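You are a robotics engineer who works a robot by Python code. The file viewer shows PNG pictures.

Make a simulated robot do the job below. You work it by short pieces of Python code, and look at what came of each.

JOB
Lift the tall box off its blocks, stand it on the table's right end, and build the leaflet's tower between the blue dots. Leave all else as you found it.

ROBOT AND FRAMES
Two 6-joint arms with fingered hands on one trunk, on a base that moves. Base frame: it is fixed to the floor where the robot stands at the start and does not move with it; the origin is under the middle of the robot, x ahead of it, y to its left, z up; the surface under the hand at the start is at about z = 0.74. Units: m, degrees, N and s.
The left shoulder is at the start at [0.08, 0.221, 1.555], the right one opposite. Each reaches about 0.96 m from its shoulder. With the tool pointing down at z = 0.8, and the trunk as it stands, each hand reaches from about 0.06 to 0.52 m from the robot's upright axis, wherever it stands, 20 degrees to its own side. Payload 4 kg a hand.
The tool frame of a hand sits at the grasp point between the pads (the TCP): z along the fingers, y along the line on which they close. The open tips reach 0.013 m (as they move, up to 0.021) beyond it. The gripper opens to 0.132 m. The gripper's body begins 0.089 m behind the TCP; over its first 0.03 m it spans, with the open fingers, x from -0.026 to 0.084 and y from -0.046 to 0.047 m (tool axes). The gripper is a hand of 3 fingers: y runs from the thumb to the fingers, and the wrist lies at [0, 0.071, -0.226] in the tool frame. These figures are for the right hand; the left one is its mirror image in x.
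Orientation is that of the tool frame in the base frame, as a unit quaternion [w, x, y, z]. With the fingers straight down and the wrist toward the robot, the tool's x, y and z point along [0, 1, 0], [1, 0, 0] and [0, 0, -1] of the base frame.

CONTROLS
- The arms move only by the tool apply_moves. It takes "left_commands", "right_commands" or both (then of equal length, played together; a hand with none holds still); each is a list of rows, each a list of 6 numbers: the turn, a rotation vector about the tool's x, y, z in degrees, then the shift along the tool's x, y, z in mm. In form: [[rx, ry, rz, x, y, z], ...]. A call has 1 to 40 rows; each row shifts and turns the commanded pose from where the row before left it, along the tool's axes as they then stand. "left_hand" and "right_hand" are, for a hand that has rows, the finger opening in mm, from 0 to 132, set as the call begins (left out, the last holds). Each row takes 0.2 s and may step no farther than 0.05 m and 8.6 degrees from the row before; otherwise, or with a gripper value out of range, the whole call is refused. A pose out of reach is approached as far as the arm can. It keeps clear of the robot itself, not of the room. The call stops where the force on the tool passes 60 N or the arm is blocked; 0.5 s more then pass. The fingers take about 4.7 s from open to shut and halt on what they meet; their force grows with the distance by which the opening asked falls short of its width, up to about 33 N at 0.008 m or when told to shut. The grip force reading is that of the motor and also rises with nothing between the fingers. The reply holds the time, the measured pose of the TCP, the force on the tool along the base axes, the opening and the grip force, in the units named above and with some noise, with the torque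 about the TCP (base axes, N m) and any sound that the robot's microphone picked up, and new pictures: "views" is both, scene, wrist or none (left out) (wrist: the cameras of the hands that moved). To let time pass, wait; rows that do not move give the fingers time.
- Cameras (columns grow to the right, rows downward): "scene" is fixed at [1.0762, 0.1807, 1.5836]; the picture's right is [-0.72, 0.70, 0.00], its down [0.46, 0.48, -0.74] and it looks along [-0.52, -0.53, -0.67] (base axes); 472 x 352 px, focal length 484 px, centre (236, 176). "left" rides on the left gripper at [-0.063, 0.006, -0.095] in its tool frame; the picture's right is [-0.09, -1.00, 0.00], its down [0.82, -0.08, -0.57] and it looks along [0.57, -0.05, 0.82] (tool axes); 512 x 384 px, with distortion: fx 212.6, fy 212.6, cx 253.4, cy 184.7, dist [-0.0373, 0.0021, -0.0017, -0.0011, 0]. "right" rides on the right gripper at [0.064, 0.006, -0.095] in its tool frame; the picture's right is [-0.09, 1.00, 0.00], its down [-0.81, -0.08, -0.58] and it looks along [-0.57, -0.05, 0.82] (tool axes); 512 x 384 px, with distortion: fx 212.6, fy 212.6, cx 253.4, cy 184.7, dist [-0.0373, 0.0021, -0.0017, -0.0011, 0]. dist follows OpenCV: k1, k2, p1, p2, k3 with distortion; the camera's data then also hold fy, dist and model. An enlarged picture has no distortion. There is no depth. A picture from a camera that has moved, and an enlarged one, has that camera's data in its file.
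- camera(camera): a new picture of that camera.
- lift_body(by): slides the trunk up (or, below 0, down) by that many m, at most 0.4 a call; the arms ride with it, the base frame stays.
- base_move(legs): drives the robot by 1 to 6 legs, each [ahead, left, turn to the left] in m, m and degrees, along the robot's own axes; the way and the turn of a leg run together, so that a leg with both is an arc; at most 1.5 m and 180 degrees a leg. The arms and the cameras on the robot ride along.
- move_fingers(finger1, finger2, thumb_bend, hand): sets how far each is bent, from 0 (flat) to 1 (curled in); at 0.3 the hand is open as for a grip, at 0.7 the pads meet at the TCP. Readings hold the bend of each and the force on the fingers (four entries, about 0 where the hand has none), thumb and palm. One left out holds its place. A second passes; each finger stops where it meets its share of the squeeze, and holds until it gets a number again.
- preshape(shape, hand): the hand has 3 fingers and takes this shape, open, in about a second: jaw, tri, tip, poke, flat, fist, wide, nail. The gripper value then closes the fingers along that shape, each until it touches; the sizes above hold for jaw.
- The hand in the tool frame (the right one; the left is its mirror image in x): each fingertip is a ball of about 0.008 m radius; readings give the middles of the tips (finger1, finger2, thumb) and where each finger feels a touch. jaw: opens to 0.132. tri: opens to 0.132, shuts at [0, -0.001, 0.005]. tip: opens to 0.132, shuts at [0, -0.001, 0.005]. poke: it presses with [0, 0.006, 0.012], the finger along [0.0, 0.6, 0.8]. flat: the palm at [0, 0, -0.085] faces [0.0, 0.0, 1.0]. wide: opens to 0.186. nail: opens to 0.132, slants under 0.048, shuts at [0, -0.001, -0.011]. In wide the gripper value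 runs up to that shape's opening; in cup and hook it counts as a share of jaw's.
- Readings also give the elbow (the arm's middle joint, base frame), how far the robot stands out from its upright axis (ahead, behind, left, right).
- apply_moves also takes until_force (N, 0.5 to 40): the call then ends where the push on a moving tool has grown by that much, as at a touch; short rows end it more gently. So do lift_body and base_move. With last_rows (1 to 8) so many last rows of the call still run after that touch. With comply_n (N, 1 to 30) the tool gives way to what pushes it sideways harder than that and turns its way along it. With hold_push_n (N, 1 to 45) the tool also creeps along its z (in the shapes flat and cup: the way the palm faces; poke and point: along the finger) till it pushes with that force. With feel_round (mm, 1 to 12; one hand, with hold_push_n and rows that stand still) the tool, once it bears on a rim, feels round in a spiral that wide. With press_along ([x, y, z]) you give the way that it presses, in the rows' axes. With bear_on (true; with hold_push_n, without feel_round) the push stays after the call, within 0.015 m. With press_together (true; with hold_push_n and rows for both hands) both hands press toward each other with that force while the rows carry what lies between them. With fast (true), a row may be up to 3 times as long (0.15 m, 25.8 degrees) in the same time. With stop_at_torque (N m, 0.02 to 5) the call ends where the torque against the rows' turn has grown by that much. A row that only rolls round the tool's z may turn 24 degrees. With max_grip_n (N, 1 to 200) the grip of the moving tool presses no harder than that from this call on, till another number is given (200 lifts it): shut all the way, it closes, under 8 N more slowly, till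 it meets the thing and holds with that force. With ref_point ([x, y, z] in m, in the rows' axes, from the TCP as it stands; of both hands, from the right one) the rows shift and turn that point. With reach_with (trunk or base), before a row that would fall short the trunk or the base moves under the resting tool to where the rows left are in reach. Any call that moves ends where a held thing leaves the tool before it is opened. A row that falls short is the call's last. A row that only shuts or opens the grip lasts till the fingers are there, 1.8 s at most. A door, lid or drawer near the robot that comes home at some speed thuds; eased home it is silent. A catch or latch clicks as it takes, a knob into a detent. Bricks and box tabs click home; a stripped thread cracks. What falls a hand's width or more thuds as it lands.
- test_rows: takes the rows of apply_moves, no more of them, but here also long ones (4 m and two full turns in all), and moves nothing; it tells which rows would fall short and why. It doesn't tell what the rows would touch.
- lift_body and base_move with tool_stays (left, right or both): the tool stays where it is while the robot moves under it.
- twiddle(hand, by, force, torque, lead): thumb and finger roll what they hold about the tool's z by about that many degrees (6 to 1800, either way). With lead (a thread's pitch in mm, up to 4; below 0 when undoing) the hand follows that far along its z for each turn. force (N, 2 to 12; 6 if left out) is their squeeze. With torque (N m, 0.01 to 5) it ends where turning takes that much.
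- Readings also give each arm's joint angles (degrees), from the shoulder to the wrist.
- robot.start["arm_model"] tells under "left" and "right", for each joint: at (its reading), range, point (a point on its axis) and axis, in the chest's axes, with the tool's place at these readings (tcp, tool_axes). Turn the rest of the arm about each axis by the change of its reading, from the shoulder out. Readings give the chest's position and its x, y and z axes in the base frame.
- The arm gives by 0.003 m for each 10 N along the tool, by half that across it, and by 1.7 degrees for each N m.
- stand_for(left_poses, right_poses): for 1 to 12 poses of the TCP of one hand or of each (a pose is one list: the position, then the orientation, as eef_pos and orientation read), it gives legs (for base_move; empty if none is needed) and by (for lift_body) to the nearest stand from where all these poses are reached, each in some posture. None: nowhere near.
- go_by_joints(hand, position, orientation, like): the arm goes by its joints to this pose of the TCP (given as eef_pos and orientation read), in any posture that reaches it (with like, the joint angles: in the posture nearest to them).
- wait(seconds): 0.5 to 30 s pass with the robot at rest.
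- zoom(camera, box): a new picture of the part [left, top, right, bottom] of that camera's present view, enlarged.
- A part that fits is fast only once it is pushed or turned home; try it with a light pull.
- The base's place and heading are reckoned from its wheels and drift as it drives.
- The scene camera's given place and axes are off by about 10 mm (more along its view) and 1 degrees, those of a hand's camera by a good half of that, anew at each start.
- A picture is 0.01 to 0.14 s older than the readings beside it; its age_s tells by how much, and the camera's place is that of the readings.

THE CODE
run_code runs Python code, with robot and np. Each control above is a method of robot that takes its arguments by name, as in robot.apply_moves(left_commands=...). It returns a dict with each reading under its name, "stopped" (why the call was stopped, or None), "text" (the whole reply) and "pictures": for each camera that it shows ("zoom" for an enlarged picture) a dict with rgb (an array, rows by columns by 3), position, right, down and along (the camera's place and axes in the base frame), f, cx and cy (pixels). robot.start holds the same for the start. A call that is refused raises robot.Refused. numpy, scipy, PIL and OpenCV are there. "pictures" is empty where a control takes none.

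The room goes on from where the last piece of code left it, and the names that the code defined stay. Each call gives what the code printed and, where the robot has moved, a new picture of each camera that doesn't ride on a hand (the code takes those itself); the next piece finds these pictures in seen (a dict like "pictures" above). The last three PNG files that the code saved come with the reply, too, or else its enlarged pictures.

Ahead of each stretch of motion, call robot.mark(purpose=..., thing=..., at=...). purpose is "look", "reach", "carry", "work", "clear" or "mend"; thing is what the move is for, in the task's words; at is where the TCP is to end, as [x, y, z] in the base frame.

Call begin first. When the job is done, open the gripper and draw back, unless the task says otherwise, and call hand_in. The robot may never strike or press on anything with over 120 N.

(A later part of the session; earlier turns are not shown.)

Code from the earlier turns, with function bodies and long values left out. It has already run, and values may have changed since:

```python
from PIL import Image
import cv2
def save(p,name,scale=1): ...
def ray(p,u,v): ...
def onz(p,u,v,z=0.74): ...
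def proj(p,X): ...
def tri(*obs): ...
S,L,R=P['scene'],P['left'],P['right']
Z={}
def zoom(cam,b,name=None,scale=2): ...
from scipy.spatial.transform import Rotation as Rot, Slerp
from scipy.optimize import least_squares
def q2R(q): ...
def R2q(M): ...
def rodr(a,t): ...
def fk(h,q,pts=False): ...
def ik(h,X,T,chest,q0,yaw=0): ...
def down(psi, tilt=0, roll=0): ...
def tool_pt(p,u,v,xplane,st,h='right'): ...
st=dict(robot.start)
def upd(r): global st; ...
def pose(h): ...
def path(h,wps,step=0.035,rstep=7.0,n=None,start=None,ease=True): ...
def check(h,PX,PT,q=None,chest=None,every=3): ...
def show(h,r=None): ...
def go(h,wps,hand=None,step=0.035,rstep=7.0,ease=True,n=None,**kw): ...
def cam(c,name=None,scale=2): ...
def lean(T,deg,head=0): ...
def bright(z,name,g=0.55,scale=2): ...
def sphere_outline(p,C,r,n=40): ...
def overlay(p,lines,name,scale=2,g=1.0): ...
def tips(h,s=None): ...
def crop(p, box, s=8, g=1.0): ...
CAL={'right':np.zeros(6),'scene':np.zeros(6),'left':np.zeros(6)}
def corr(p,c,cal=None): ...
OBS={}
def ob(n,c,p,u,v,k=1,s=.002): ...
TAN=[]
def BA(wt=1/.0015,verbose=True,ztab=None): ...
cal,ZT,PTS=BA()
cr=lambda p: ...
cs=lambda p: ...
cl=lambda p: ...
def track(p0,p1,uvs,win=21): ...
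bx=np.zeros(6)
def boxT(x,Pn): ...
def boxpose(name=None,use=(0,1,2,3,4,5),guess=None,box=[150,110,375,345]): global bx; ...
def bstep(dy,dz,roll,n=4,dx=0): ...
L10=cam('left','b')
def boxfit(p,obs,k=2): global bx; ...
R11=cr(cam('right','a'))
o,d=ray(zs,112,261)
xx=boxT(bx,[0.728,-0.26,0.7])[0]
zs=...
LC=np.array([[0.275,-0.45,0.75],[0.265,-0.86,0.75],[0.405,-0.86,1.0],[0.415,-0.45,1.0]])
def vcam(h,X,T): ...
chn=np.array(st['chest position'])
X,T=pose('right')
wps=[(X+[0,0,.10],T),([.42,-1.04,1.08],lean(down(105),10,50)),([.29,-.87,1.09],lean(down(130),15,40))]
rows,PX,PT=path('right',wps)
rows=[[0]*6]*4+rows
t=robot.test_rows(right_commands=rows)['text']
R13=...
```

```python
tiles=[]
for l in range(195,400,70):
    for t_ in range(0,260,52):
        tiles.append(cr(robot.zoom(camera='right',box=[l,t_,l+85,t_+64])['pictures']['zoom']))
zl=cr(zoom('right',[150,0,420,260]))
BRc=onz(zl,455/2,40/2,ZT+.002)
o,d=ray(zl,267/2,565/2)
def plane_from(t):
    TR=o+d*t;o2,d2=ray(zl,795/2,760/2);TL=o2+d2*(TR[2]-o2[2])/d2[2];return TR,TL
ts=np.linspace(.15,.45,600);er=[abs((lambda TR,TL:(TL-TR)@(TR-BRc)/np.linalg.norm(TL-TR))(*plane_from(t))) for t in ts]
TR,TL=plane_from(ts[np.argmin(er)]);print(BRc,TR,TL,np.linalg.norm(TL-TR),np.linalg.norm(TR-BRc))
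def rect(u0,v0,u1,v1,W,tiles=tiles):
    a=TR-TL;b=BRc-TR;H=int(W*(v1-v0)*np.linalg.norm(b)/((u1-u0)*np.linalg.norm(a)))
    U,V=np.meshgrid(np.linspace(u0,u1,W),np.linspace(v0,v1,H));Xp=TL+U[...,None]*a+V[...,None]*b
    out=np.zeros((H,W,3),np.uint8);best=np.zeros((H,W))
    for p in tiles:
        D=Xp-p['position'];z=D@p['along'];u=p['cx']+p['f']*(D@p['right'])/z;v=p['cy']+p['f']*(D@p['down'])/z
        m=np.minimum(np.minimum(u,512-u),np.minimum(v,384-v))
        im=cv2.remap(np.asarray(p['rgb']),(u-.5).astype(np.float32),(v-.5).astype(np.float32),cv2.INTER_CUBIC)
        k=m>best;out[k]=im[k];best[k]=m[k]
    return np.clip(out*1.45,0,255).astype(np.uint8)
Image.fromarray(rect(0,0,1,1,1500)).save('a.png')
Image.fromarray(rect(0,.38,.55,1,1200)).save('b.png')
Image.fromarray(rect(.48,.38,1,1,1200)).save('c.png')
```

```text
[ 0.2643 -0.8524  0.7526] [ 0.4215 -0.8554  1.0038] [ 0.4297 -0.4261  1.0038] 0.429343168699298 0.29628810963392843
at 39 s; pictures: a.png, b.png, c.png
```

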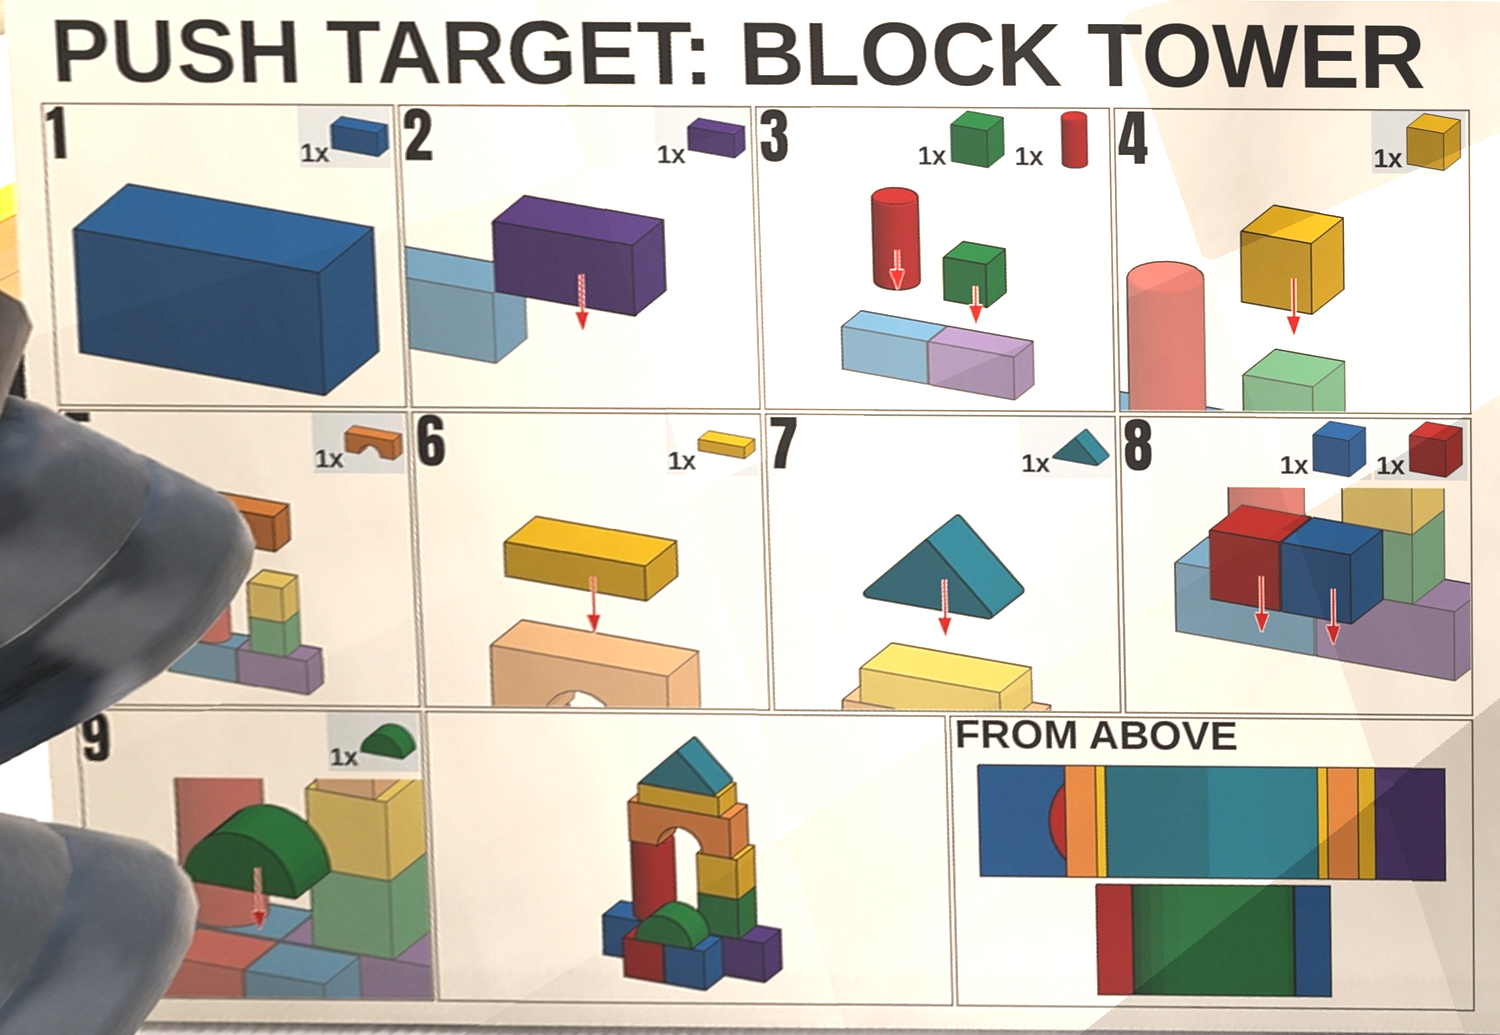

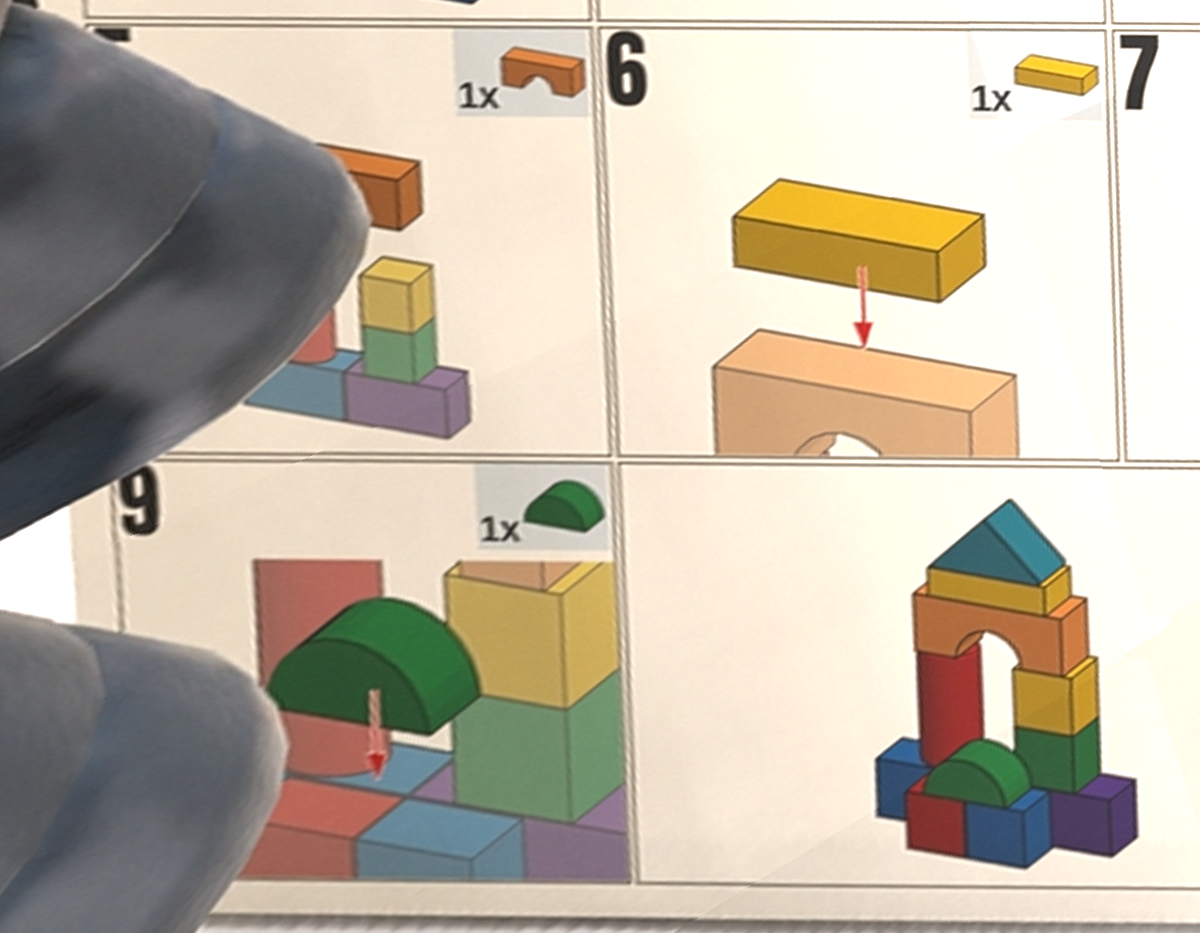

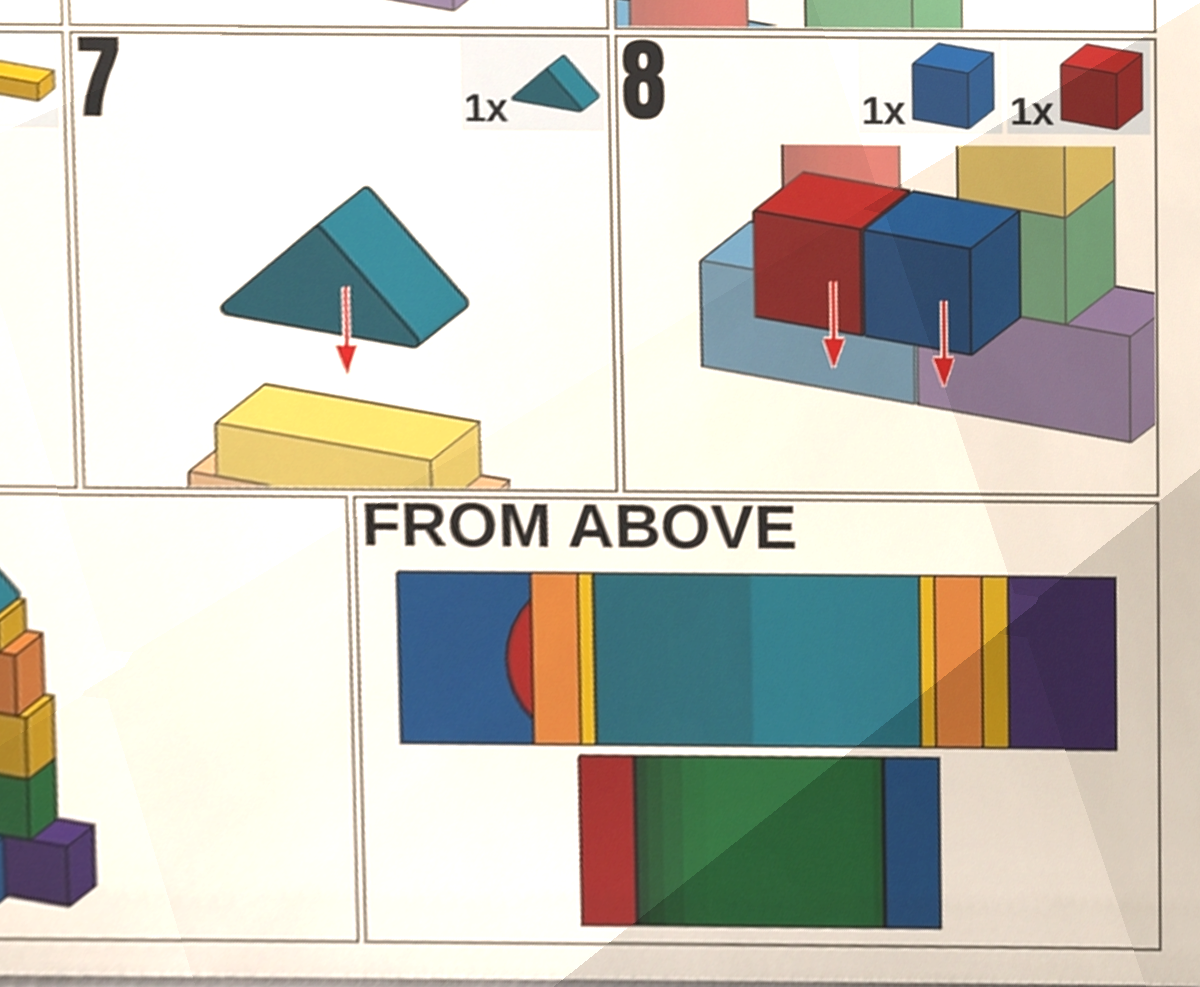

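```python
LEAF=rect(0,0,1,1,1500)
Z['Lleft']=zoom('left',[238,280,323,344],'a')
Z['Sleft']=cs(zoom('scene',[340,254,472,352],'b'))
Z['Rhand']=cr(zoom('right',[190,255,360,384]));bright(Z['Rhand'],'c',.6)
sc_=cs(seen['scene']) if 'scene' in seen else cs(cam('scene'))
b=np.array([-0.02,-0.668])
for uv in ((275,110),(322,110),(344,110)):
    o,d=ray(sc_,*uv);print(uv,[((o+d*(b[0]+x-o[0])/d[0])-[b[0],b[1],0]).round(3) for x in (-.15,-.1,-.05,0,.05,.1)])
print('block on left hand',tool_pt(zs,665/2,272/2,0.04,st,'left'),tool_pt(zs,670/2,308/2,0.04,st,'left'))
```

```text
(275, 110) [array([-0.15 , -0.193,  0.468]), array([-0.1  , -0.152,  0.512]), array([-0.05 , -0.11 ,  0.557]), array([-0.   , -0.068,  0.602]), array([ 0.05 , -0.026,  0.647]), array([0.1  , 0.016, 0.691])]
(322, 110) [array([-0.15 ,  0.027,  0.579]), array([-0.1  ,  0.06 ,  0.619]), array([-0.05 ,  0.093,  0.659]), array([-0.   ,  0.126,  0.7  ]), array([0.05 , 0.159, 0.74 ]), array([0.1  , 0.192, 0.78 ])]
(344, 110) [array([-0.15 ,  0.116,  0.623]), array([-0.1  ,  0.146,  0.662]), array([-0.05 ,  0.175,  0.7  ]), array([-0.   ,  0.204,  0.739]), array([0.05 , 0.234, 0.777]), array([0.1  , 0.263, 0.816])]
block on left hand [ 0.04    0.0022 -0.123 ] [ 0.04    0.0022 -0.1061]
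at 39 s; pictures: a.png, b.png, c.png
```

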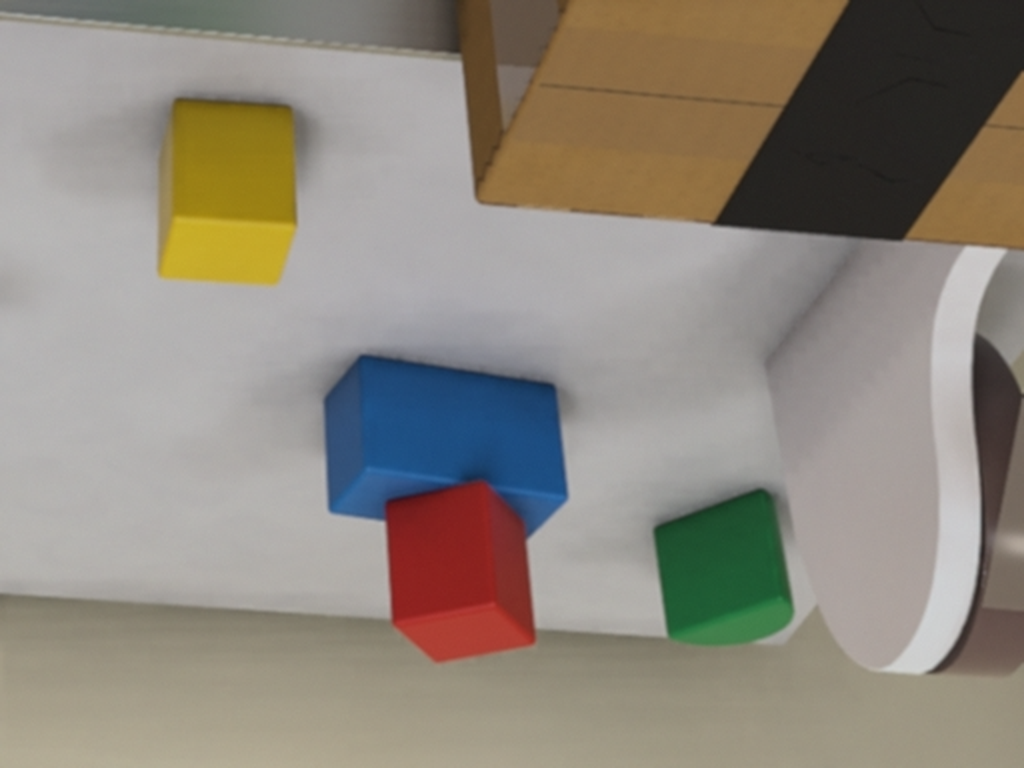

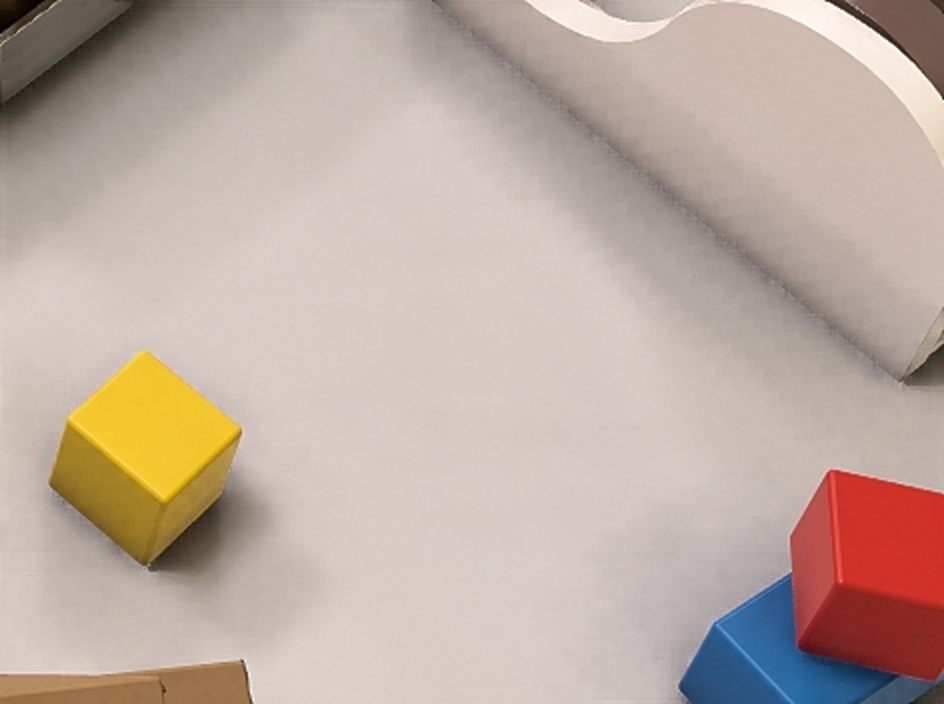

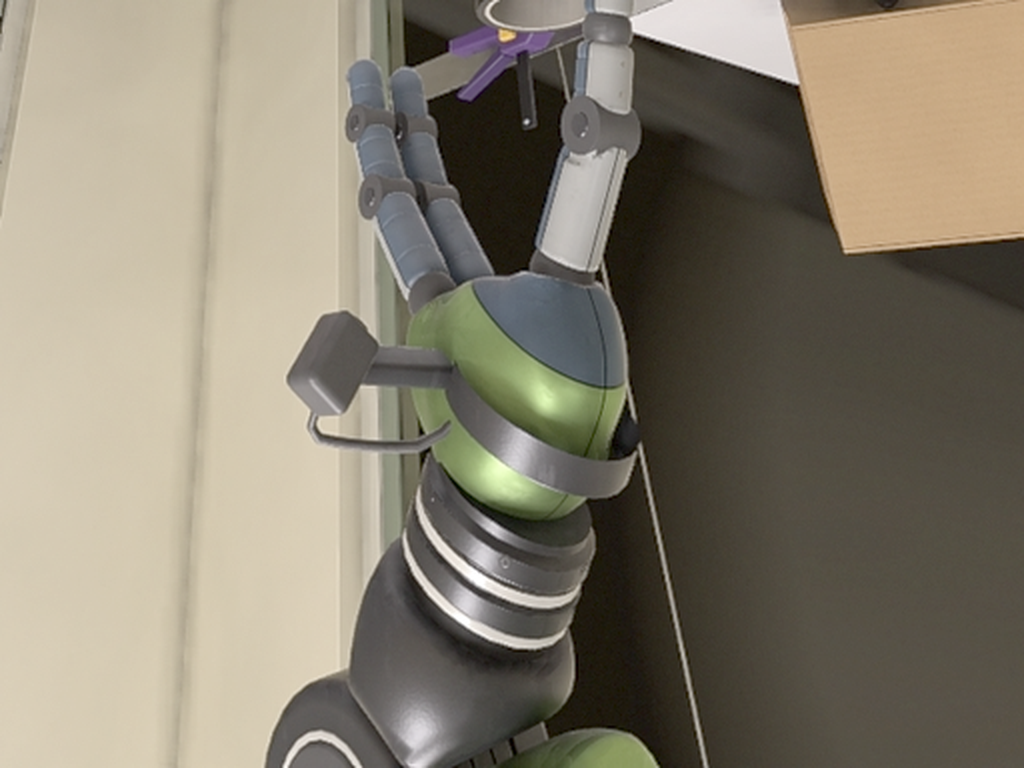

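```python
Z['blk2']=zoom('scene',[200,235,320,325])
Z['Sleft_raw']=zoom('scene',[340,254,472,352])
lt1=zoom('left',[90,115,200,215]);overlay(lt1,[sphere_outline(lt1,c,.008) for c in tips('left')],'a',2,.7)
lt2=zoom('left',[345,155,445,230]);overlay(lt2,[sphere_outline(lt2,c,.008) for c in tips('left')],'b',2,.7)
stL=dict(st)
def dotpos(cam_,u,v,w=40):
    z=robot.zoom(camera=cam_,box=[max(0,u-w),max(0,v-w*.75),u+w,v+w*.75])['pictures']['zoom']
    a=np.asarray(z['rgb']).astype(float);m=((a[...,2]-a[...,0]>25)&(a[...,2]-a[...,1]>22)).astype(np.uint8)
    n,lab,stt,cen=cv2.connectedComponentsWithStats(m)
    full=robot.camera(camera=cam_)['pictures'][cam_];o,d=ray(full,u,v);g=proj(z,o+d)
    i=1+np.argmin([np.linalg.norm(c-g)+(1e3 if s_[4]<10 else 0) for c,s_ in zip(cen[1:],stt[1:])]);print(cam_,u,v,stt[i],cen[i]-g)
    return z,cen[i,0]+.5,cen[i,1]+.5
DS={n:dotpos('scene',*uv) for n,uv in dict(t_A=(267.5,188),t_B=(102,271.5),t_C=(33.5,160)).items()}
DR={n:dotpos('right',*uv) for n,uv in dict(t_B=(258,228),t_C=(150,180)).items()}
```

```text
scene 267.5 188 [221 168  28  19 320] [-1.699   1.4528]
scene 102 271.5 [223 169  23  18 223] [-1.6658  1.8328]
scene 33.5 160 [188 168  20  13 143] [ 1.1219 -2.0312]
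right 258 228 [251 188  11   6  46] [ 0.578  -0.0034]
right 150 180 [253 187  15  12 161] [1.2705 1.0415]
at 39 s; pictures: a.png, b.png
```

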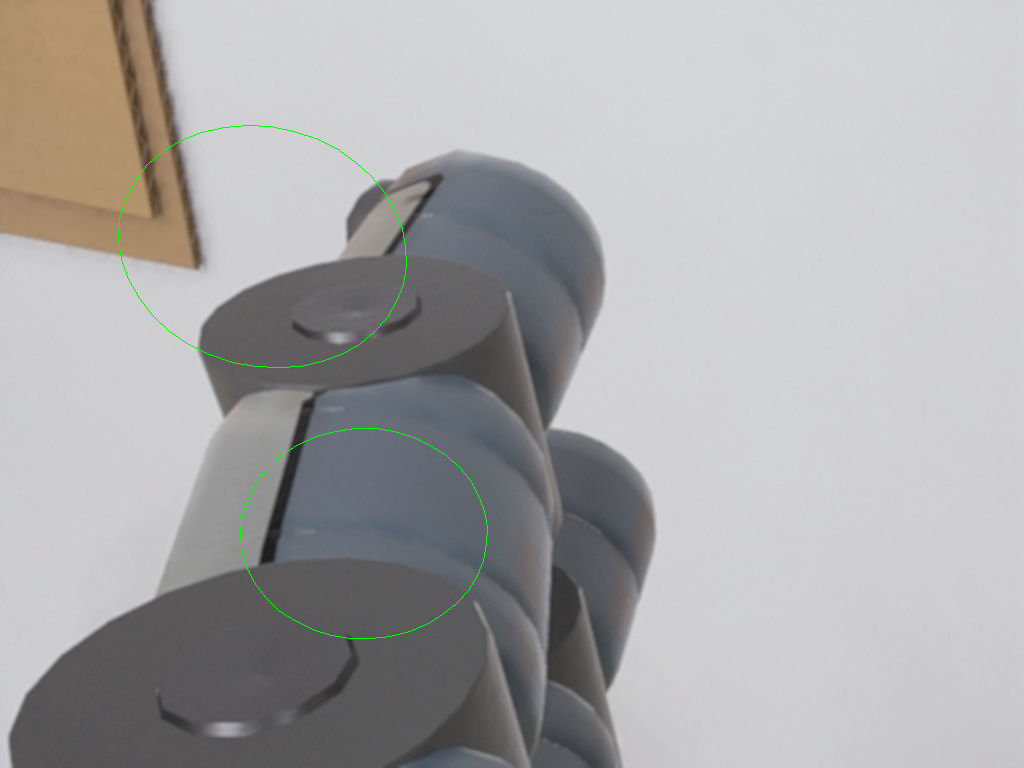

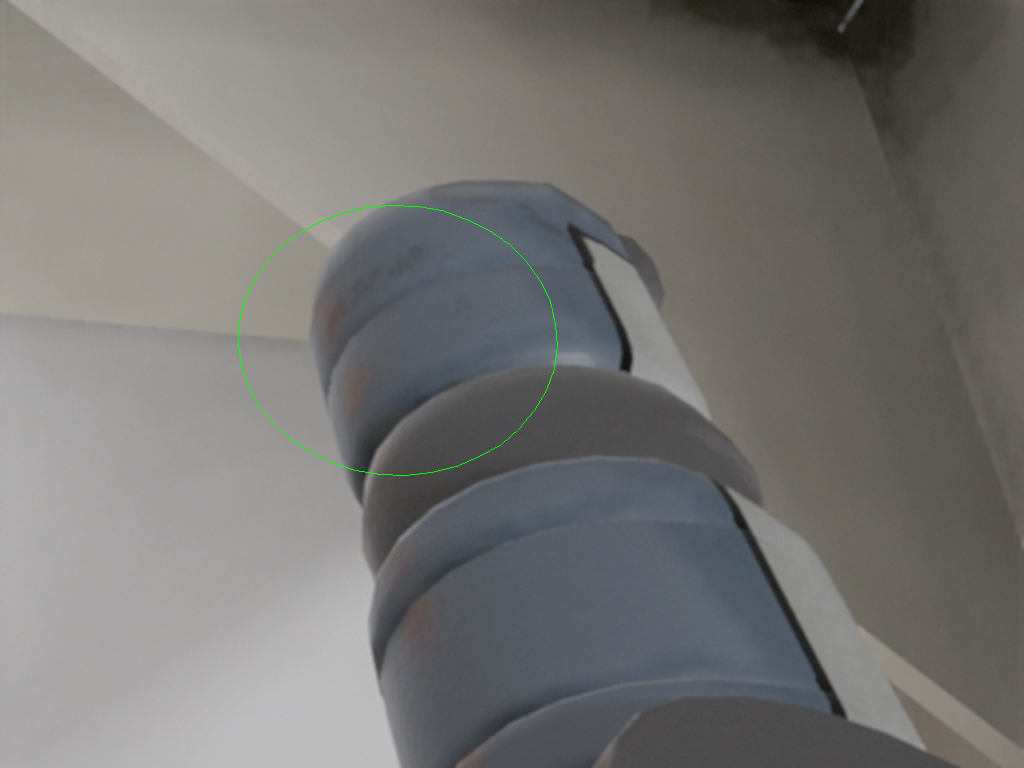

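```python
STAND={}  # id(picture)->stand index
def at_stand(p,k): STAND[id(p)]=k;return p
for k in ('Larch','Lblk','Lleft'): at_stand(Z[k],1)
at_stand(lt1,1);at_stand(lt2,1)
for n,uv in dict(a1=(371,523),a2=(494,440),a3=(429,371),a4=(313,246),a5=(238,168),a6=(110,269),t_b6=(114,192),t_A=(883.5,641),st2=(707,459)).items(): ob(n,'left',Z['Larch'],*uv,2)
ob('t_A','right',Z['r1'],550,395,2);ob('st2','right',Z['r1'],768,531,2);ob('st2','scene',S,235.5,187.7,1,.002)
for n in ('t_B','t_C'): OBS[n]=[o for o in OBS[n] if o[0]!='scene']
for n,(z,u,v) in DS.items(): ob(n,'scene',z,u,v,1,.0005)
for n,(z,u,v) in DR.items(): ob(n,'right',at_stand(z,1),u,v,1,.002)
for n,s_,l1,l0 in (('y1',(144,349),(298,223),(400,63)),('y2',(243,430),(278,284),(369,174)),('y3',(164,503),(158,277),(285,163)),('y4',(67,421),(173,218),(314,50)),('r1',(838,582),(392,624),(402,523)),('r2',(830,469),(494,602),(472,497)),('r3',None,(536,643),(479,551)),('r4',None,(438,662),(411,575)),('t_disp',(902,382),(768,362),(586,452))):
    if s_: ob(n,'scene',Z['Sleft_raw'],*s_,2,.0007)
    ob(n,'left',Z['Lleft'],*l1,2);ob(n,'left',Z['l1'],*l0,2,.003)
for n,s_,l1 in (('g1',(584,136),(717,437)),('g2',(672,76),(842,446)),('g3',(757,146),(818,519)),('g4',(667,208),(698,509)),('bl1',(138,444),(121,380)),('bl2',(230,364),(252,383)),('bl3',(322,439),(265,461)),('bl4',(231,519),(136,459))):
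    ob(n,'scene',Z['blk2'],*s_,2,.0007);ob(n,'left',Z['Lblk'],*l1,2)
tl=tips('left',stL)
for p,C,l in ((lt1,tl[0],[(605,270),(585,215),(535,172)]),(lt1,tl[1],[(656,525),(640,478),(600,442)]),(lt2,tl[2],[(311,325),(335,250),(390,205)])):
    for u,v in l: TAN.append(('left',p,u/2,v/2,C))
BASES={1:np.array([-0.0266,-0.679,0])}
def o2w(off,b,X=None,M=None):
    Rz=rodr([0,0,1],off[2])
    return Rz@M if M is not None else b+Rz@(X-b)+[off[0],off[1],0]
def BA(wt=1/.0015,ztab=None,det=True):
    names=list(OBS);cams=['right','scene','left'];ns=len(BASES)
    X0=[tri(*[(p,u,v) for c,p,u,v,s in OBS[n]])[0] for n in names]
    def loc(p,u,v):
        o,d=ray(p,u,v);M=np.c_[p['right'],p['down'],p['along']];return o,M,np.linalg.solve(M,d),STAND.get(id(p),0)
    O=[(i,cams.index(c),*loc(p,u,v),s) for i,n in enumerate(names) for c,p,u,v,s in OBS[n]]
    TT=[(cams.index(c),*loc(p,u,v),C) for c,p,u,v,C in TAN]
    Oi,Oc,Oo,OM,Od,Ok,Os=[np.array(a) for a in zip(*O)];Bs=np.array([np.zeros(3)]+[BASES[k] for k in range(1,ns+1)])
    def f(x,det=False):
        cal=x[:18].reshape(3,6);zt_,rad=x[18:20];off=np.r_[np.zeros((1,3)),x[20:20+3*ns].reshape(-1,3)];X=x[20+3*ns:].reshape(-1,3)
        Rs=Rot.from_rotvec(cal[:,3:]).as_matrix();Rz=Rot.from_rotvec(off*[0,0,1]).as_matrix()[Ok]
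        o=Oo+np.einsum('nij,nj->ni',OM,cal[Oc,:3]);d=np.einsum('nij,njk,nkl,nl->ni',Rz,OM,Rs[Oc],Od)
        o=Bs[Ok]+np.einsum('nij,nj->ni',Rz,o-Bs[Ok])+off[Ok]*[1,1,0]
        v=X[Oi]-o;nv=np.linalg.norm(v,axis=1);e=np.cross(v/nv[:,None],d);r=list((e/Os[:,None]).ravel())
        et=[np.linalg.norm(np.cross(C-(o+M@cal[ci,:3]),M@Rs[ci]@dl))-rad for ci,o,M,dl,k,C in TT];r+=[a*wt for a in et]
        r+=[(X[i,2]-zt_)/.0005 for i,n in enumerate(names) if n.startswith('t_')]
        r+=list((cal/np.array([[.005]*3+[.009]*3,[.01,.01,.02]+[.017]*3,[.005]*3+[.009]*3])).ravel())+[(rad-.008)/.0007,(zt_-.745)/.01 if ztab is None else (zt_-ztab)/.0005]+list((off[1:]/[.02,.02,.02]).ravel())
        if det:
            mm=np.linalg.norm(e,axis=1)*nv*1000
            return 'rms %.2f'%np.sqrt((mm**2).mean()),[(names[i],cams[c][0],round(float(m),1)) for i,c,m in zip(Oi,Oc,mm) if m>1],(np.array(et)*1000).round(1)
        return np.array(r)
    s=least_squares(f,np.r_[np.zeros(18),.75,.008,np.zeros(3*ns),np.ravel(X0)],x_scale=.01)
    x=s.x;sd=np.sqrt(np.diag(np.linalg.inv(s.jac.T@s.jac)))
    cal={c:x[6*i:6*i+6] for i,c in enumerate(cams)};off={k+1:x[20+3*k:23+3*k] for k in range(ns)}
    print(cal,'table',x[18],sd[18],'rad',x[19],'off',off,'sd',sd[:18],'cost',s.cost)
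    if det: print(f(x,True))
    return cal,x[18],dict(zip(names,x[20+3*ns:].reshape(-1,3))),off
cal,ZT,PTS,OFF=BA();CAL.update(cal)
for k,v in PTS.items(): print(k,v)
```

```text
{'right': array([-0.0016, -0.0006,  0.007 , -0.0023, -0.0026,  0.0098]), 'scene': array([ 0.0083, -0.0036, -0.0083, -0.0141,  0.0009, -0.0029]), 'left': array([-0.0085, -0.0003, -0.0099, -0.0135, -0.0068,  0.0036])} table 0.7439180235765299 0.0020087386882797413 rad 0.0073153643510972125 off {1: array([-0.0008, -0.    ,  0.0052])} sd [0.0006 0.0007 0.0011 0.0021 0.0024 0.0026 0.0032 0.0037 0.0033 0.0032
 0.0028 0.0028 0.0011 0.001  0.0014 0.0021 0.0053 0.0035] cost 24.883922133549344
('rms 0.63', [('t_b6', 's', 1.1), ('t_B', 'r', 1.6), ('card', 's', 2.2), ('st2', 's', 3.0), ('r1', 'l', 1.2), ('r2', 'l', 1.0), ('r4', 'l', 1.0), ('t_disp', 'l', 1.3)], array([-1.5, -1.8, -0.4, -2.6, -2.8, -1.2,  0.6,  0.5,  0.7,  0. ,  0.1,
        0.3,  0.6,  0.9,  0.6, -0.6,  0.5,  1.8,  0.7,  0.3, -0. ,  0.2,
       -0.2, -0.2,  0.3, -0. ,  0.1]))
a1 [ 0.5518 -0.4347  0.778 ]
a2 [ 0.5288 -0.4584  0.7773]
a3 [ 0.5451 -0.4747  0.7775]
a4 [ 0.573  -0.5014  0.7774]
a5 [ 0.5897 -0.5173  0.7781]
a6 [ 0.6124 -0.4932  0.7778]
t_b1 [ 0.5516 -0.4349  0.744 ]
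t_b6 [ 0.6122 -0.4927  0.744 ]
t_B [ 0.8476 -0.4513  0.744 ]
t_C [ 0.7784 -0.8918  0.7437]
boxFR [ 0.7336 -0.3105  0.9521]
card [ 0.8722 -0.4783  0.7448]
stand [ 0.4532 -0.8628  0.7381]
t_A [ 0.4081 -0.3822  0.7439]
st2 [ 0.4694 -0.4361  0.7463]
y1 [ 0.535  -0.0182  0.7764]
y2 [0.5365 0.0149 0.7768]
y3 [0.57   0.0135 0.7773]
y4 [ 0.568  -0.0192  0.7767]
r1 [0.4885 0.1476 0.8101]
r2 [0.4609 0.1313 0.81  ]
r3 [0.4452 0.1586 0.8101]
r4 [0.4729 0.175  0.8101]
t_disp [0.3686 0.1272 0.7439]
g1 [ 0.5657 -0.2156  0.7775]
g2 [ 0.5325 -0.2133  0.7768]
g3 [ 0.5346 -0.1808  0.7776]
g4 [ 0.5678 -0.1837  0.778 ]
bl1 [ 0.7187 -0.2271  0.7779]
bl2 [ 0.6856 -0.2285  0.7778]
bl3 [ 0.6841 -0.1959  0.7779]
bl4 [ 0.7171 -0.1946  0.7787]
at 39 s; pictures: none, as the robot has not moved
```

```python
from scipy.spatial import ConvexHull
A=0.033;RR=0.001
def prism(prof,D=None):
    D=(D or A)/2-RR;return np.array([[u,v,w] for v in (-D,D) for u,w in prof])
def boxs(l,h,D=None): return prism([(-l/2+RR,RR),(l/2-RR,RR),(l/2-RR,h-RR),(-l/2+RR,h-RR)],D)
def roofs(l,h): return prism([(-l/2+RR,RR),(l/2-RR,RR),(0,h-RR)])
def halfs(r): return prism([((r-RR)*np.cos(t),max(RR,(r-RR)*np.sin(t))) for t in np.linspace(0,np.pi,17)])
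def cyls(r,h): return np.array([[(r-RR)*np.cos(t),(r-RR)*np.sin(t),w] for w in (RR,h-RR) for t in np.linspace(0,2*np.pi,32,endpoint=False)])
SH=dict(bluelong=boxs(.069,A),purple=boxs(.069,A),green=boxs(A,A),yellow=boxs(A,A),red=boxs(A,A),blue=boxs(A,A),cyl=cyls(A/2,2*A),arch=boxs(.087,A),plank=boxs(.069,A/2),roof=roofs(.063,.032),half=halfs(.024))
COL=dict(bluelong='blue',purple='purple',green='green',yellow='yellow',red='red',blue='blue',cyl='red',arch='orange',plank='yellow',roof='teal',half='green')
HUE=dict(blue=(212,11,.62),purple=(266,22,.35),green=(140,25,.4),yellow=(49,9,.55),red=(0,12,.55),orange=(26,11,.36),teal=(190,11,.45))
def cmask(p,col,smin=None):
    h=cv2.cvtColor(cv2.GaussianBlur(np.asarray(p['rgb']),(3,3),0).astype(np.float32)/255,cv2.COLOR_RGB2HSV);c,w,s=HUE[col]
    m=(np.abs((h[...,0]-c+180)%360-180)<w)&(h[...,1]>(smin or s))&(h[...,2]>.04)
    return cv2.morphologyEx(cv2.morphologyEx(m.astype(np.uint8),cv2.MORPH_OPEN,np.ones((3,3))),cv2.MORPH_CLOSE,np.ones((3,3)))
def projn(p,Xs):
    D=Xs-p['position'];z=D@p['along'];return np.c_[p['cx']+p['f']*(D@p['right'])/z,p['cy']+p['f']*(D@p['down'])/z],z
def sdist(p,V,pts):
    uv,z=projn(p,V);H=uv[ConvexHull(uv).vertices];E=np.roll(H,-1,0)-H
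    W=pts[:,None]-H;t=np.clip((W*E).sum(2)/(E*E).sum(1),0,1);d=np.linalg.norm(W-t[...,None]*E,axis=2).min(1)
    ins=((E[:,0]*W[...,1]-E[:,1]*W[...,0])>0).all(1)
    return np.where(ins,-d,d)*z.mean()/p['f']-RR
def edgepts(p,col,V,band,smin=None):
    m=cmask(p,col,smin);cs_,_=cv2.findContours(m,cv2.RETR_EXTERNAL,cv2.CHAIN_APPROX_NONE);out=[]
    img=cv2.GaussianBlur(np.asarray(p['rgb']).astype(np.float32),(0,0),.8)
    for c in cs_:
        c=c[:,0].astype(float)
        if len(c)<40: continue
        t=np.roll(c,-4,0)-np.roll(c,4,0);n=np.c_[-t[:,1],t[:,0]];n/=np.linalg.norm(n,axis=1)[:,None]+1e-9
        s=np.arange(-4,4.01,.25);Q=(c[:,None]+s[None,:,None]*n[:,None]).astype(np.float32)
        pr=cv2.remap(img,Q[...,0],Q[...,1],cv2.INTER_LINEAR);g=np.linalg.norm(pr[:,4:]-pr[:,:-4],axis=2)
        out.append((c+s[2:-2][g.argmax(1)][:,None]*n+.5)[::3])
    if not out: return np.zeros((0,2))
    pts=np.vstack(out);H,W=m.shape;pts=pts[(pts[:,0]>5)&(pts[:,1]>5)&(pts[:,0]<W-5)&(pts[:,1]<H-5)]
    return pts[np.abs(sdist(p,V,pts))<band] if len(pts) else pts
def Rz(d): return rodr([0,0,1],np.radians(d))
def verts(n,P_=None):
    X,M=P_ or BL[n];return SH[n]@M.T+X
def fit(n,pics,P0=None,dof=(0,1,5),band=.008,prior=(.01,.2),smin=None,shape=None,s0=(),verbose=True):
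    X0,M0=P0 or BL[n];V0=verts(n,(X0,M0));c0=SH[n].mean(0);dof=list(dof)
    E=[edgepts(p,COL[n],V0,band,smin) for p in pics]
    def mk(x):
        y=np.zeros(6);y[dof]=x[:len(dof)];M=Rot.from_rotvec(y[3:]).as_matrix()@M0;return X0+M0@c0+y[:3]-M@c0,M
    pw=np.array([prior[0]]*3+[prior[1]]*3)[dof] if len(prior)==2 else np.array(prior)
    def res(x):
        X,M=mk(x);V=(shape(*x[len(dof):]) if shape else SH[n])@M.T+X
        return np.concatenate([sdist(p,V,e) for p,e in zip(pics,E) if len(e)])*1000
    x=np.r_[np.zeros(len(dof)),s0]
    for fs in (3,1.5,.7,.35):
        for it in range(2):
            r=res(x);w=1/(1+(r/np.where(r>0,2*fs,fs))**2)
            x=least_squares(lambda x:np.r_[res(x)*w/2,x[:len(dof)]/pw],x,x_scale=.01).x
    r=res(x);X,M=mk(x)
    if verbose: print(n,'pos',X,'yaw %.1f'%np.degrees(np.arctan2(M[1,0],M[0,0])),'d',(x[:len(dof)]*np.array([1000]*3+[57.3]*3)[dof]).round(1),'dims',x[len(dof):],'inl %d/%d rms %.2f'%((abs(r)<.7).sum(),len(r),np.sqrt((r[abs(r)<.7]**2).mean())))
    return X,M
def wire(p,n,P_=None):
    uv,_=projn(p,verts(n,P_));k=len(uv)//2
    return [np.r_[uv[:k],uv[:1]],np.r_[uv[k:],uv[k:k+1]]]+[uv[[i,i+k]] for i in (range(k) if k<6 else (0,k//2,k-1))]
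def wpic(p,c,k):
    q=corr(p,c)
    if k:
        q['position']=o2w(OFF[k],BASES[k],q['position']);q['right'],q['down'],q['along']=o2w(OFF[k],BASES[k],M=np.c_[q['right'],q['down'],q['along']]).T
    return q
LY=rodr([1,0,0],-np.pi/2) # lying: local up -> +y of the yaw frame
def lying(x,y,yaw): return np.array([x,y,ZT+A/2]),Rz(yaw)@LY
def standing(x,y,yaw,z=0): return np.array([x,y,ZT+z]),Rz(yaw)
sb=cs(Z['blk2']);lb=wpic(Z['Lblk'],'left',1);ll=wpic(Z['Lleft'],'left',1);l0=cl(Z['l1']);sl=cs(Z['Sleft_raw'])
print('purple',[onz(sb,u/2,v/2,ZT+A) for u,v in ((178,210),(272,147))],'plank',[tri((sb,a/2,b/2),(lb,c/2,d/2)) for a,b,c,d in ((266,173,404,378),(388,147,526,420),(339,378,281,515),(465,348,395,555))])
print('roof',[onz(sb,u/2,v/2,ZT+A) for u,v in ((420,105),(612,214),(447,234))],'cyl',onz(sb,210,205,ZT+2*A))
print('half',[onz(ll,u/2,v/2,ZT) for u,v in ((654,528),(766,488))])
```

```text
purple [array([ 0.6615, -0.2741,  0.7769]), array([ 0.6288, -0.2719,  0.7769])] plank [(array([ 0.6455, -0.257 ,  0.7942]), array([0.0002, 0.0002])), (array([ 0.6157, -0.2414,  0.7932]), array([0.0002, 0.0002])), (array([ 0.6766, -0.1978,  0.7947]), array([0.0001, 0.0001])), (array([ 0.6474, -0.1822,  0.7947]), array([0.0001, 0.0001]))]
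roof [array([ 0.5897, -0.2542,  0.7769]), array([ 0.5791, -0.193 ,  0.7769]), array([ 0.6155, -0.2189,  0.7769])] cyl [ 0.6766 -0.1702  0.8099]
half [array([0.3804, 0.2515, 0.7439]), array([0.3492, 0.2162, 0.7439])]
at 39 s; pictures: none, as the robot has not moved
```

```python
BL=dict(green=standing(.550,-.198,-4),blue=standing(.701,-.2115,2.5),yellow=standing(.5524,-.002,-3),red=standing(.467,.153,30,A),purple=standing(.6475,-.2385,86),plank=standing(.646,-.2196,62,A),cyl=standing(.6766,-.170,0),
  roof=lying(.5844,-.2236,-80),arch=lying(.5592,-.4878,-44),half=lying(.365,.234,48),bluelong=standing(.467,.155,-20))
for n in ('green','blue','purple','plank','cyl'): BL[n]=fit(n,[sb,lb])
fit('plank',[sb,lb],shape=boxs,s0=(.069,.0165,.033));fit('green',[sb,lb],shape=boxs,s0=(A,A,A));fit('cyl',[sb,lb],shape=cyls,s0=(A/2,2*A),dof=(0,1))
fit('roof',[sb,lb],shape=roofs,s0=(.063,.032));BL['roof']=fit('roof',[sb,lb])
for n in ('yellow','red'): BL[n]=fit(n,[sl,ll,l0])
BL['bluelong']=fit('bluelong',[sl,ll,l0],band=.015)
la=wpic(Z['Larch'],'left',1)
fit('arch',[la,cr(Z['arch1'])],shape=boxs,s0=(.087,A,A));BL['arch']=fit('arch',[la,cr(Z['arch1'])])
fit('half',[ll,l0],shape=halfs,s0=(.024,));BL['half']=fit('half',[ll,l0])
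BL0={k:(v[0].copy(),v[1].copy()) for k,v in BL.items()}
overlay(sb,sum([wire(sb,n) for n in BL],[]),'a');overlay(ll,sum([wire(ll,n) for n in ('yellow','red','bluelong','half')],[]),'b');overlay(l0,sum([wire(l0,n) for n in ('yellow','red','bluelong','half')],[]),'c')
print('wall/edge',onz(cl(L),160,198,ZT),onz(cl(L),380,224,ZT),'disp',tri((l0,444,165),(ll,468,230)),'flap of lying box',tri((l0,73,152),(sl,122,330)),tri((cl(L),208,138),(wpic(L10,'left',1),232,326)))
print('parcel',[onz(lb,u/2,v/2,ZT) for u,v in ((968,325),(878,553))],tri((ll,238,101),(cs(S),334,247)))
print('rail',onz(lb,230,258,ZT),onz(lb,438,277,ZT))
o,d=ray(lb,300,320);print(o+d*(-.122-o[1])/d[1])
print('base rim',[[ (onz(R13,u,v,z)-[-.022,-.68,0]).round(3) for u,v in ((340,25),(365,23),(388,0))] for z in (.15,.3)])
```

```text
green pos [ 0.5499 -0.1978  0.7439] yaw -4.1 d [-0.1  0.2 -0.1] dims [] inl 113/169 rms 0.37
blue pos [ 0.7017 -0.2096  0.7439] yaw 2.9 d [0.7 1.9 0.4] dims [] inl 60/141 rms 0.34
purple pos [ 0.6478 -0.2391  0.7439] yaw 85.3 d [ 0.3 -0.6 -0.7] dims [] inl 86/134 rms 0.33
plank pos [ 0.6462 -0.2186  0.7769] yaw 62.3 d [0.2 1.  0.3] dims [] inl 114/194 rms 0.36
cyl pos [ 0.677  -0.1701  0.7439] yaw -0.5 d [ 0.4 -0.1 -0.5] dims [] inl 110/192 rms 0.34
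plank pos [ 0.6465 -0.2189  0.7769] yaw 62.5 d [ 0.3 -0.3  0.2] dims [0.0681 0.0179 0.0333] inl 137/195 rms 0.26
green pos [ 0.5501 -0.1979  0.7439] yaw -4.0 d [ 0.2 -0.   0.1] dims [0.033 0.034 0.033] inl 126/169 rms 0.23
cyl pos [ 0.6773 -0.1695  0.7439] yaw -0.5 d [0.3 0.6] dims [0.0167 0.0685] inl 135/193 rms 0.29
roof pos [ 0.5834 -0.2231  0.7604] yaw -79.9 d [-1.   0.5  0.1] dims [0.0636 0.0332] inl 97/193 rms 0.30
roof pos [ 0.584  -0.2231  0.7604] yaw -80.3 d [-0.4  0.4 -0.3] dims [] inl 97/193 rms 0.38
yellow pos [ 0.5522 -0.0023  0.7439] yaw -3.1 d [-0.2 -0.3 -0.1] dims [] inl 174/242 rms 0.31
red pos [0.4671 0.1535 0.7769] yaw 31.1 d [0.1 0.5 1.1] dims [] inl 158/199 rms 0.31
bluelong pos [0.468  0.1532 0.7439] yaw -13.2 d [ 1.  -1.8  6.8] dims [] inl 75/179 rms 0.25
arch pos [ 0.5581 -0.4873  0.7604] yaw -43.8 d [-1.2  0.6  0.2] dims [0.0879 0.0334 0.0363] inl 251/388 rms 0.28
arch pos [ 0.5593 -0.4876  0.7604] yaw -44.1 d [ 0.1  0.2 -0.1] dims [] inl 235/388 rms 0.29
half pos [0.3665 0.2325 0.7604] yaw 50.2 d [ 1.1 -1.9  2.2] dims [0.0235] inl 76/76 rms 0.23
half pos [0.3668 0.2326 0.7604] yaw 52.5 d [ 1.1 -2.2  4.5] dims [] inl 74/76 rms 0.28
wall/edge [0.811  0.314  0.7439] [0.3123 0.3495 0.7439] disp (array([0.3445, 0.0453, 0.8108]), array([0.0115, 0.0115])) flap of lying box (array([0.621 , 0.0606, 0.8262]), array([0.0003, 0.0003])) (array([0.6569, 0.1354, 0.8066]), array([0.0351, 0.0351]))
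parcel [array([ 0.4971, -0.2236,  0.7439]), array([ 0.5053, -0.1117,  0.7439])] (array([ 0.5024, -0.1186,  0.8215]), array([0.0055, 0.0055]))
rail [ 0.6332 -0.1202  0.7439] [ 0.5058 -0.1111  0.7439]
[ 0.5901 -0.122   0.7815]
base rim [[array([0.218, 0.2  , 0.15 ]), array([0.154, 0.278, 0.15 ]), array([0.057, 0.286, 0.15 ])], [array([0.222, 0.134, 0.3  ]), array([0.168, 0.201, 0.3  ]), array([0.085, 0.208, 0.3  ])]]
at 39 s; pictures: a.png, b.png, c.png
```

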